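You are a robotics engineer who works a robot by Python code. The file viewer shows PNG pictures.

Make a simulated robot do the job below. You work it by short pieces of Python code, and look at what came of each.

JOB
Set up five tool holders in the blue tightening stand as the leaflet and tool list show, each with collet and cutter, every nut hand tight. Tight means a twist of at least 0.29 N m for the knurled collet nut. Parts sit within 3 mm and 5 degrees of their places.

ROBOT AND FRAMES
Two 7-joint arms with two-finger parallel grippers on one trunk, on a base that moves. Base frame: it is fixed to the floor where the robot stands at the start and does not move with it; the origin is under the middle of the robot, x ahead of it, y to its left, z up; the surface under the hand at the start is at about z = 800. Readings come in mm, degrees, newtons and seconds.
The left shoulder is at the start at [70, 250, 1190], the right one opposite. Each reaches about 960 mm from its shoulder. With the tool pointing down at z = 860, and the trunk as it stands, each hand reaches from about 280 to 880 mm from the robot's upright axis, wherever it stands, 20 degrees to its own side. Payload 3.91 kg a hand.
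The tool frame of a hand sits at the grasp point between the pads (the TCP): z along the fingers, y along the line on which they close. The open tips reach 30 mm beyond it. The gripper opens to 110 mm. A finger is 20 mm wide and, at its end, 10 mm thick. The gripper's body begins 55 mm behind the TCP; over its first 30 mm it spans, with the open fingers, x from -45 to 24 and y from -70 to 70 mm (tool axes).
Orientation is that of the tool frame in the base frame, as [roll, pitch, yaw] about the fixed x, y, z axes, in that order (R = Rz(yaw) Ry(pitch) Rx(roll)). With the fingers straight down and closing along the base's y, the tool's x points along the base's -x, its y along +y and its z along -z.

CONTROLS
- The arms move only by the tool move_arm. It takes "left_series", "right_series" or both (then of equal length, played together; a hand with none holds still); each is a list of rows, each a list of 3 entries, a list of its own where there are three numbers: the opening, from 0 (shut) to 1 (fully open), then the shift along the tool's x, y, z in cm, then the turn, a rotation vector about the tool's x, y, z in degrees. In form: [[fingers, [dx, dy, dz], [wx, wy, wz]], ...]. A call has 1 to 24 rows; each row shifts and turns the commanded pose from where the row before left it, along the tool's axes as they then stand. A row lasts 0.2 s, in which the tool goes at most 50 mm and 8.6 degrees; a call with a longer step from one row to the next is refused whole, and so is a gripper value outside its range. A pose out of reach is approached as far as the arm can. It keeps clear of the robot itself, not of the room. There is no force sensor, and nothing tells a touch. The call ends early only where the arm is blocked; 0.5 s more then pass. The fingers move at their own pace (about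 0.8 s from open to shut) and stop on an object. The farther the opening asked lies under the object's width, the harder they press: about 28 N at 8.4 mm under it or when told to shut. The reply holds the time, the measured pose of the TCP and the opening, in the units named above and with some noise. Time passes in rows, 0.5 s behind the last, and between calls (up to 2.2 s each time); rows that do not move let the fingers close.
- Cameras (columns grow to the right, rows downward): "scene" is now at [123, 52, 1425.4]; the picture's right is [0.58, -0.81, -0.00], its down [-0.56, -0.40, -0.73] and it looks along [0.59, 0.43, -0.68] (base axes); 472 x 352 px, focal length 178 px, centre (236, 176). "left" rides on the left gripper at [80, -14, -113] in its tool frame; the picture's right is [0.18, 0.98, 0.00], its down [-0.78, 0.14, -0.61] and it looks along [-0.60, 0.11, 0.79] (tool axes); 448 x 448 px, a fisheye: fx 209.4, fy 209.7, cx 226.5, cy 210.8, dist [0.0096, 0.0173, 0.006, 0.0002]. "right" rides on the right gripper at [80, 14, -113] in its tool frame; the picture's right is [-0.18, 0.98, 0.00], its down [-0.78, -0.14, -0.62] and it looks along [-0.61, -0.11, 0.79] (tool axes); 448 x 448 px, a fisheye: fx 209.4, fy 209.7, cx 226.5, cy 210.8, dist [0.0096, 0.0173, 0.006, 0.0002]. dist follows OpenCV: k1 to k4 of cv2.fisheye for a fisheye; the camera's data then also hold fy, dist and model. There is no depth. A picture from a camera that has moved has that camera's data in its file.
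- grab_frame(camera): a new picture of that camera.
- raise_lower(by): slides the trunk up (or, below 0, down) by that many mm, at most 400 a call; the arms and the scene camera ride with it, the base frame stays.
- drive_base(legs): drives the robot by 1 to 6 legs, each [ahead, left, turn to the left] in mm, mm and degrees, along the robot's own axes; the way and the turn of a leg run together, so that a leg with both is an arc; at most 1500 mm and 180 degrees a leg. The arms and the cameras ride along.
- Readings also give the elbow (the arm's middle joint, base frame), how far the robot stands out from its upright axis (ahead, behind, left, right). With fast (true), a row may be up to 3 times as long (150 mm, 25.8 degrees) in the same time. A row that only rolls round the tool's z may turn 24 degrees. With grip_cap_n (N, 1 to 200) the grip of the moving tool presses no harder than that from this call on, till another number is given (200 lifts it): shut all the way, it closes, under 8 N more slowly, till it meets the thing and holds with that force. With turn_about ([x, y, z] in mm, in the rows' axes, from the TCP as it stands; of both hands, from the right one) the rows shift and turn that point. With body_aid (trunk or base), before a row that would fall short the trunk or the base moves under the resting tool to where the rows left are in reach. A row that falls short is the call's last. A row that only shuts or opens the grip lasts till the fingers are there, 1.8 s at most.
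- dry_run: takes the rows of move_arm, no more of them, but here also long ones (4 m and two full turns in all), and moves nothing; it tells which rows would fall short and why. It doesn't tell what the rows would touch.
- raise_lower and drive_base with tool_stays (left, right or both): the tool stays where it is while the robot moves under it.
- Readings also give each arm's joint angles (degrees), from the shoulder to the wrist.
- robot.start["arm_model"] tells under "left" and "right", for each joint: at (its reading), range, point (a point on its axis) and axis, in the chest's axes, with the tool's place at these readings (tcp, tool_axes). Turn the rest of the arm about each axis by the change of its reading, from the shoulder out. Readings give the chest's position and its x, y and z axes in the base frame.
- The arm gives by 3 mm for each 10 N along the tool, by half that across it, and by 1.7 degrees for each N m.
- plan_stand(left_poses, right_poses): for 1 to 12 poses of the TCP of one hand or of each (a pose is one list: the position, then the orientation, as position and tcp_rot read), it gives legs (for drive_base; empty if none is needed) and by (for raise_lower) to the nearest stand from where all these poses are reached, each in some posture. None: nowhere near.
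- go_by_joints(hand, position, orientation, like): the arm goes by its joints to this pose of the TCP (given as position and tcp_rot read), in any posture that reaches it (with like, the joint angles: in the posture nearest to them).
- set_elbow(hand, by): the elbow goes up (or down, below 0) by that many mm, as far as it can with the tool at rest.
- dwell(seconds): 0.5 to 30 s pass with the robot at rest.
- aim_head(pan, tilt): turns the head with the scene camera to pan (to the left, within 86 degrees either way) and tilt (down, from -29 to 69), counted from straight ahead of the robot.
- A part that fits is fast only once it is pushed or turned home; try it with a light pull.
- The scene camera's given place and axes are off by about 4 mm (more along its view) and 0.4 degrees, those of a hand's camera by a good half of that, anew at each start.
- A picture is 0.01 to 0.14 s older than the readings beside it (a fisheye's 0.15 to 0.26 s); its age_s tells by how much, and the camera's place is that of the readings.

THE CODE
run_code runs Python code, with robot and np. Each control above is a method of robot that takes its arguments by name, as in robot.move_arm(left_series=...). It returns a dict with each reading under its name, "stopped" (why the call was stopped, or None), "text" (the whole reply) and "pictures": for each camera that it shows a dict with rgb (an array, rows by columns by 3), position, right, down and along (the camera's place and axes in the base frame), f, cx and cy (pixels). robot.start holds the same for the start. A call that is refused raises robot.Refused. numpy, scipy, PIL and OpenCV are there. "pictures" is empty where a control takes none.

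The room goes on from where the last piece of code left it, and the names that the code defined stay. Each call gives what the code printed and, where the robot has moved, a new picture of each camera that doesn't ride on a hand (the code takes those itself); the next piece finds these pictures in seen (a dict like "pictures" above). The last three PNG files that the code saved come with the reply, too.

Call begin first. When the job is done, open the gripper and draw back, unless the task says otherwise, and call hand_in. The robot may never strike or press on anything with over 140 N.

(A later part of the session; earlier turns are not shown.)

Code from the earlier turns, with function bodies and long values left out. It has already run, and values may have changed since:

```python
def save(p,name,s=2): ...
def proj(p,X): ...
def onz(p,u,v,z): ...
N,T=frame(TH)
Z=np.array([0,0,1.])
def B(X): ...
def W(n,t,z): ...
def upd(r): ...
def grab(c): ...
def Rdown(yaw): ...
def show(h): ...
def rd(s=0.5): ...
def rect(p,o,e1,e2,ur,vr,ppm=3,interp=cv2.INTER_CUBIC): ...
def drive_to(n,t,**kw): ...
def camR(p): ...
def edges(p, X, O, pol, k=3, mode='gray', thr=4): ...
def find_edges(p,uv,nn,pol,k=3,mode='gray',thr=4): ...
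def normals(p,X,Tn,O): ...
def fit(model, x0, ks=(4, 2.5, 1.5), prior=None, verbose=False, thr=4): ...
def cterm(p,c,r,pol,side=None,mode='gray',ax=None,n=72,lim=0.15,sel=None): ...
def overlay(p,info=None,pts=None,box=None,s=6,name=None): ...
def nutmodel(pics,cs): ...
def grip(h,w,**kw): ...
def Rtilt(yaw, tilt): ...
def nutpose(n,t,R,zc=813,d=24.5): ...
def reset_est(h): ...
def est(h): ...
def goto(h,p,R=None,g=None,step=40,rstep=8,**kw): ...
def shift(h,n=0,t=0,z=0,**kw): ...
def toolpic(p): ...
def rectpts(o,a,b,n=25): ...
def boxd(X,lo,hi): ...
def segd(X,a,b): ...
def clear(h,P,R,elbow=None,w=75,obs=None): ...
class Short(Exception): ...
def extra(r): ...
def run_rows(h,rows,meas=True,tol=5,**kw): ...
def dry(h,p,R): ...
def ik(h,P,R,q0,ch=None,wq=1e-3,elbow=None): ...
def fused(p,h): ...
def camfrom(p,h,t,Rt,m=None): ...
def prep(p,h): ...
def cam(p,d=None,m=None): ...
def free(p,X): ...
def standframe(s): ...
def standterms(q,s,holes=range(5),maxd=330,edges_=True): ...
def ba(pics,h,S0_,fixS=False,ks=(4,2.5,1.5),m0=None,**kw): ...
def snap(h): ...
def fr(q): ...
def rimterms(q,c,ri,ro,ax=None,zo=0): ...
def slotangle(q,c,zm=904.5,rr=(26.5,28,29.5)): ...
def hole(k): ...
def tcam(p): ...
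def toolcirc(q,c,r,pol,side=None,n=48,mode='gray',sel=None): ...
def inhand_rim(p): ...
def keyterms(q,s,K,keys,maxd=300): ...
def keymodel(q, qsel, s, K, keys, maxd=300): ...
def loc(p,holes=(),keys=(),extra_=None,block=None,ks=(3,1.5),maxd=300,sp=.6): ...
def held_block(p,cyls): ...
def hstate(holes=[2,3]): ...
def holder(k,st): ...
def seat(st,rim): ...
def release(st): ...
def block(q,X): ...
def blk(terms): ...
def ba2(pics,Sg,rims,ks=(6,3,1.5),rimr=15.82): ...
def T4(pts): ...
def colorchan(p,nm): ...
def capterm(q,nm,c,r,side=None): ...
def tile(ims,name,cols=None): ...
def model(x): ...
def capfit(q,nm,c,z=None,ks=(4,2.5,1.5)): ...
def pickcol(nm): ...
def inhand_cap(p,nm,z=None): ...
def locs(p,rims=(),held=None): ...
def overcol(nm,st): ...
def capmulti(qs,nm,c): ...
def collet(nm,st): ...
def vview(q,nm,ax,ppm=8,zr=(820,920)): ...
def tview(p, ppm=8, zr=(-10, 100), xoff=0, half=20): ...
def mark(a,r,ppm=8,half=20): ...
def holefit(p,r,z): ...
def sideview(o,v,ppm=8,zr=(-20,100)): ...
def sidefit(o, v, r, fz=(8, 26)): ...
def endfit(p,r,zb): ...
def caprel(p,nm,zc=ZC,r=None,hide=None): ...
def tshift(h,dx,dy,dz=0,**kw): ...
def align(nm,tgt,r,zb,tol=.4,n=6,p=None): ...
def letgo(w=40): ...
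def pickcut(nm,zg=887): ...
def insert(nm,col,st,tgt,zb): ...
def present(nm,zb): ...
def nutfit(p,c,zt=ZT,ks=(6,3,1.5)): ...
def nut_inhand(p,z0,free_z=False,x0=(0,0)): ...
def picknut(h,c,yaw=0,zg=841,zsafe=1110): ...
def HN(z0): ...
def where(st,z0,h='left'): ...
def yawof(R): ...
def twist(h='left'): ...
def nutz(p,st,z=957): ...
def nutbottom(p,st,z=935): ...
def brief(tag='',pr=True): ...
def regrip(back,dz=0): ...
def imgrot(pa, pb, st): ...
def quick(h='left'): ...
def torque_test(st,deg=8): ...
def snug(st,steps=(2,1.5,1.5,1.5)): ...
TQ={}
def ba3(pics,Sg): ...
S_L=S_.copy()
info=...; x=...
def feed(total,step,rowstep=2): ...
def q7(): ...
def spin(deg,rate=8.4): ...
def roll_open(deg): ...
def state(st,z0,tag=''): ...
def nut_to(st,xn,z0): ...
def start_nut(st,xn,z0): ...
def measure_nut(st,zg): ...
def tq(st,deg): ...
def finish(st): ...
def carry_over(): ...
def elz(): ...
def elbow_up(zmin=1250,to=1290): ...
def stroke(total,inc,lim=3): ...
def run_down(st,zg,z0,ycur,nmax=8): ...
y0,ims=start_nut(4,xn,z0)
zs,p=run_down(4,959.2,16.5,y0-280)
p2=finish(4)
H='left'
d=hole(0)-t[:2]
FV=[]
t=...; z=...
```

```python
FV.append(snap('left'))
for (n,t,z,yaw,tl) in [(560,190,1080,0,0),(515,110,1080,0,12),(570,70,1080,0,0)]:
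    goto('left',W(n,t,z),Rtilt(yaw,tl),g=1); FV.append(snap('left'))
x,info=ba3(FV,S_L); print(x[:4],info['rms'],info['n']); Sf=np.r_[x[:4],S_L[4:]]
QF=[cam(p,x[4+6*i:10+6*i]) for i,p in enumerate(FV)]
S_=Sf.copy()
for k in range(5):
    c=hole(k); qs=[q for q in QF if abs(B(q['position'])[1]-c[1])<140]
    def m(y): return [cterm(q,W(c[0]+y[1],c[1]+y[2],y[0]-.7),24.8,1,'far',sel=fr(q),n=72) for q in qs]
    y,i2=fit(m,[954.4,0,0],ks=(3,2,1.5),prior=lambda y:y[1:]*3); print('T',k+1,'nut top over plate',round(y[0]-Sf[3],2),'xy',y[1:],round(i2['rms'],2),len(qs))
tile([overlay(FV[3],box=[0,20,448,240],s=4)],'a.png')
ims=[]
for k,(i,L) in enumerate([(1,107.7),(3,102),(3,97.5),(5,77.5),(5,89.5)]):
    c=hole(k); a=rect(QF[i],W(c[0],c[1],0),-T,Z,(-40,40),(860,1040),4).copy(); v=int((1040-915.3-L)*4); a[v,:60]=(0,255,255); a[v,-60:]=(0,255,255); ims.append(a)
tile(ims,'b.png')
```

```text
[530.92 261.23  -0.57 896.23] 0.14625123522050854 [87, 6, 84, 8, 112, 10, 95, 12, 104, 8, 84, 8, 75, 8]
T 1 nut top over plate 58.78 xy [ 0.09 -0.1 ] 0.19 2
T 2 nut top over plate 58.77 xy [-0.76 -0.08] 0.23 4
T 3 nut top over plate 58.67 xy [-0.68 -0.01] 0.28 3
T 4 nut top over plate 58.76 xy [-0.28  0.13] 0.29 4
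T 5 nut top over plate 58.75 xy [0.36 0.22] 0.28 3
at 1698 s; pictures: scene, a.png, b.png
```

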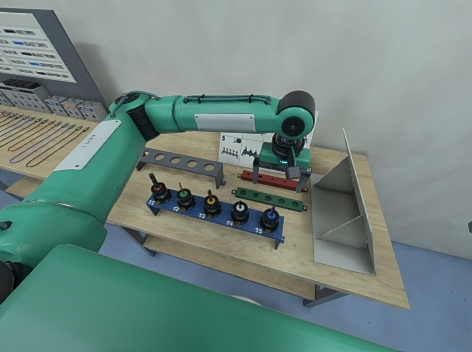

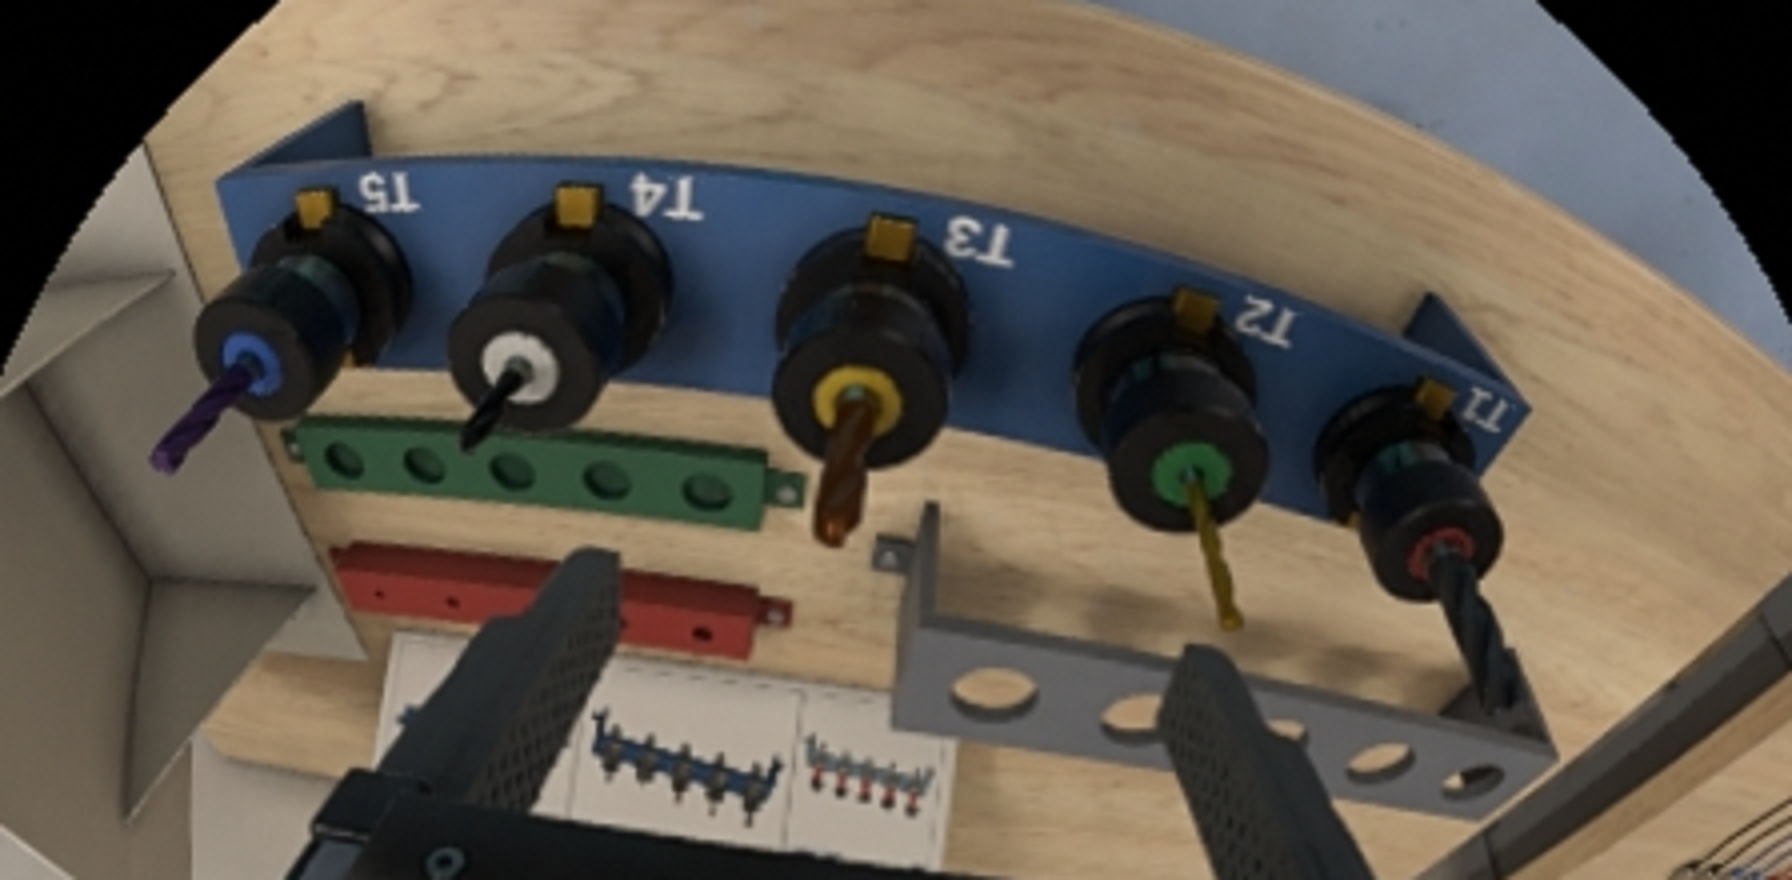

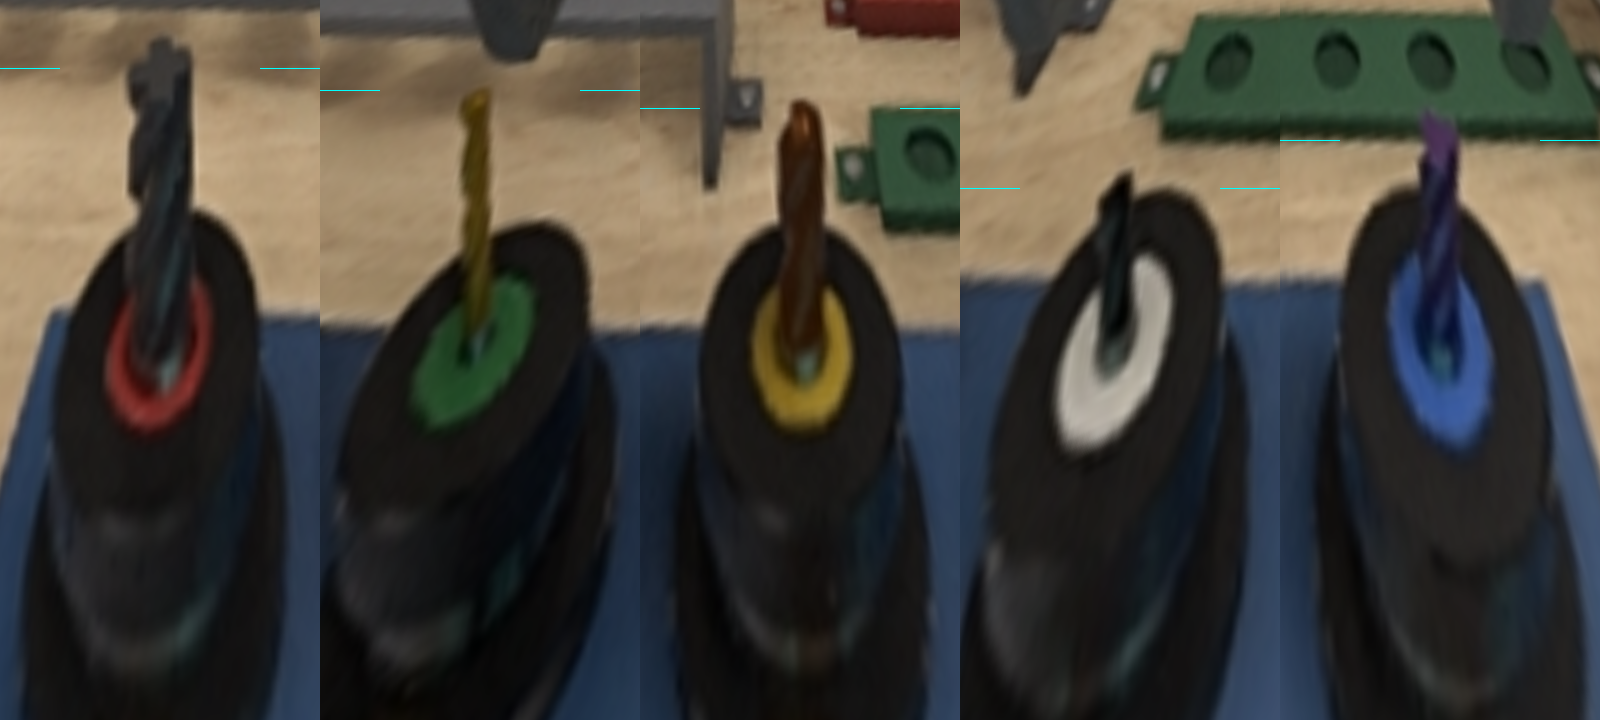

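```python
goto('left',W(560,150,1180),Rdown(0),g=1); goto('left',W(470,600,1220),Rdown(0))
grip('right',110); show('left'); show('right')
print('card corners',B(onz(QF[5],*proj(QF[5],W(489,-112,802)),802)))
upd(robot.aim_head(pan=10,tilt=48)); rd(2)
SF=grab('scene'); save(SF,'a.png',3)
```

```text
['left hand out of reach, approached as far as the arm can: row 11 (row 11: joint 6 at its end (1 is at the shoulder); short by 14.0 mm and 0.0 degrees)']
left B [ 479.29  549.4  1214.7 ] rot [-179.9    0.  -162.4] w 110.1 q [98.0, 89.0, -67.9, 120.6, 106.6, -115.3, 35.3] elbowB [ 195.35  723.65 1241.4 ]
Traceback (most recent call last):
  File "code115", line 2, in <module>
    goto('left',W(560,150,1180),Rdown(0),g=1); goto('left',W(470,600,1220),Rdown(0))
                                               ~~~~^^^^^^^^^^^^^^^^^^^^^^^^^^^^^^^^^
  File "code24", line 32, in goto
    return run_rows(h,rows,**kw)
  File "code27", line 17, in run_rows
    reset_est(h); show(h); raise Short(f"{r['stopped']} off by {B(dp)} {np.degrees(dr)}")
                           ^^^^^^^^^^^^^^^^^^^^^^^^^^^^^^^^^^^^^^^^^^^^^^^^^^^^^^^^^^^^^^
Short: None off by [  9.29 -50.6   -5.3 ] [ 0.1 -0.  -0.1]
at 1703 s; pictures: scene
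```

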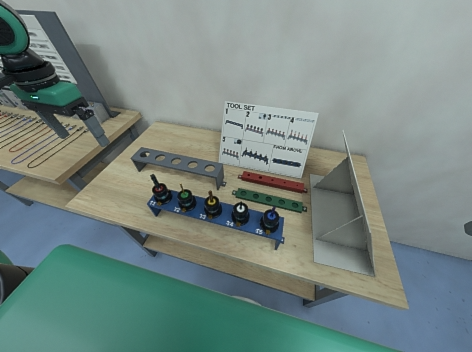

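```python
grip('right',110); drive_to(0,74); upd(robot.aim_head(pan=10,tilt=44)); rd(2); show('left'); show('right')
SF=grab('scene'); overlay(SF,box=[60,50,440,300],s=4,name='a.png');
```

```text
drive None (array([ 1.84, 73.03]), np.float64(0.3999999999999986))
left B [ 379.82  547.53 1215.7 ] rot [-179.9    0.  -162.4] w 110.1 q [98.0, 88.9, -67.9, 120.6, 106.6, -115.3, 35.4] elbowB [  94.96  725.84 1243.5 ]
right B [ 347.84 -281.53 1203.1 ] rot [-179.8    0.   177.6] w 109.6 q [131.5, 81.3, -101.1, 135.0, -64.1, 106.3, -103.1] elbowB [ 136.83 -566.36 1280.4 ]
at 1709 s; pictures: scene, a.png
```

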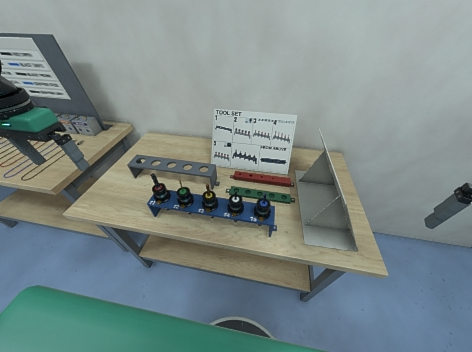

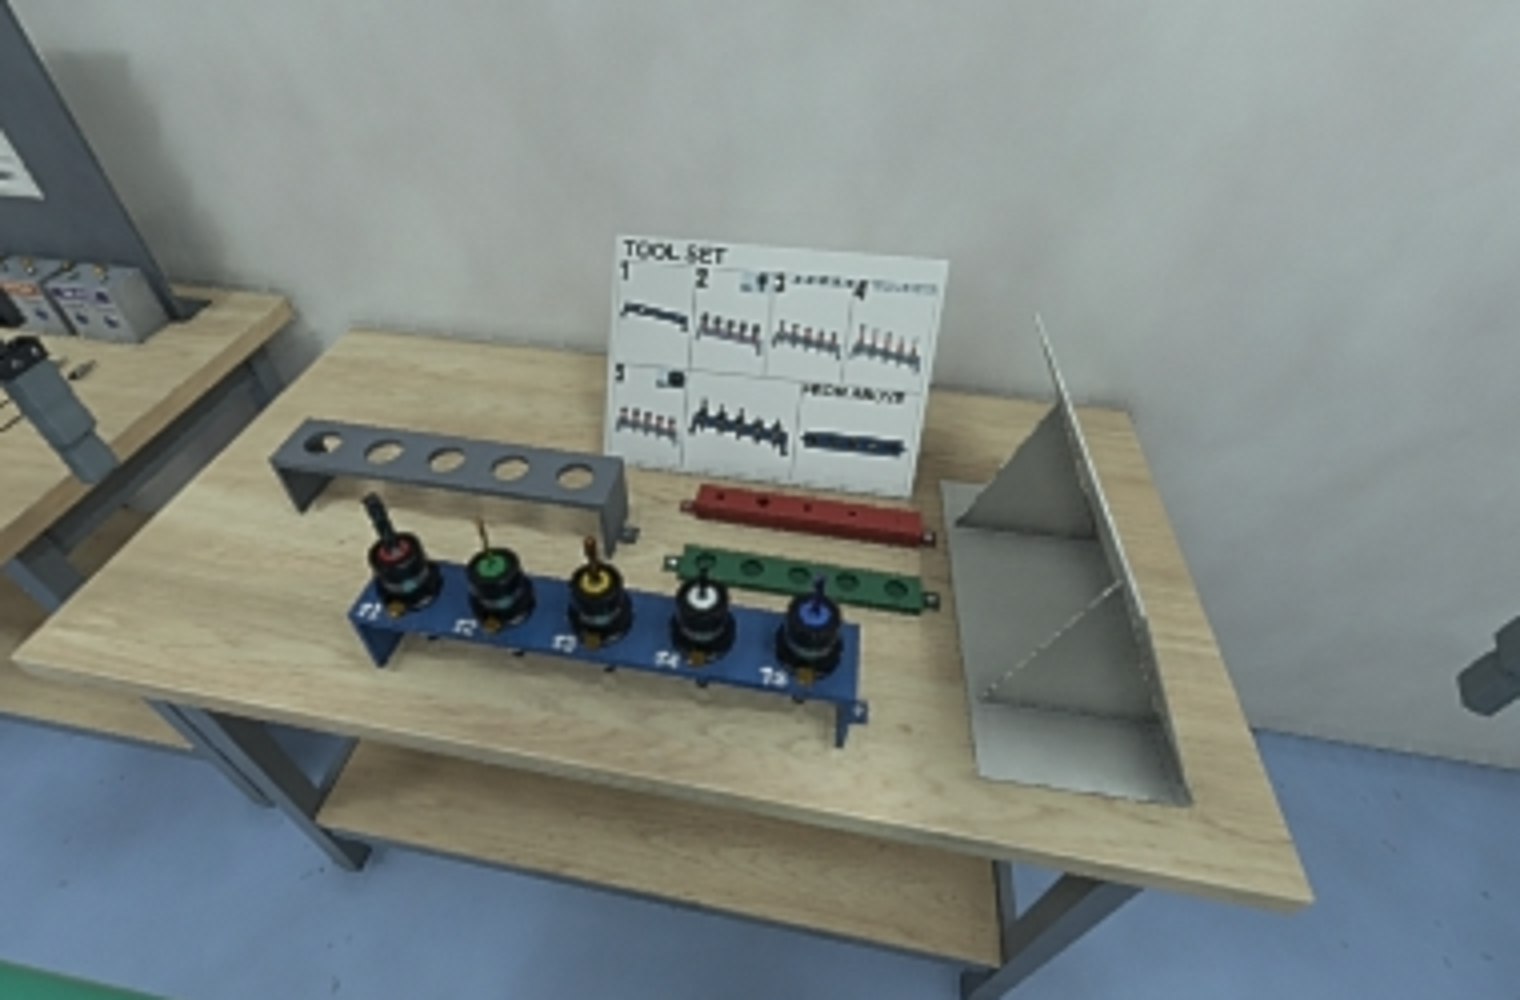

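Request:
hand_in()

```text
Handed in.
```

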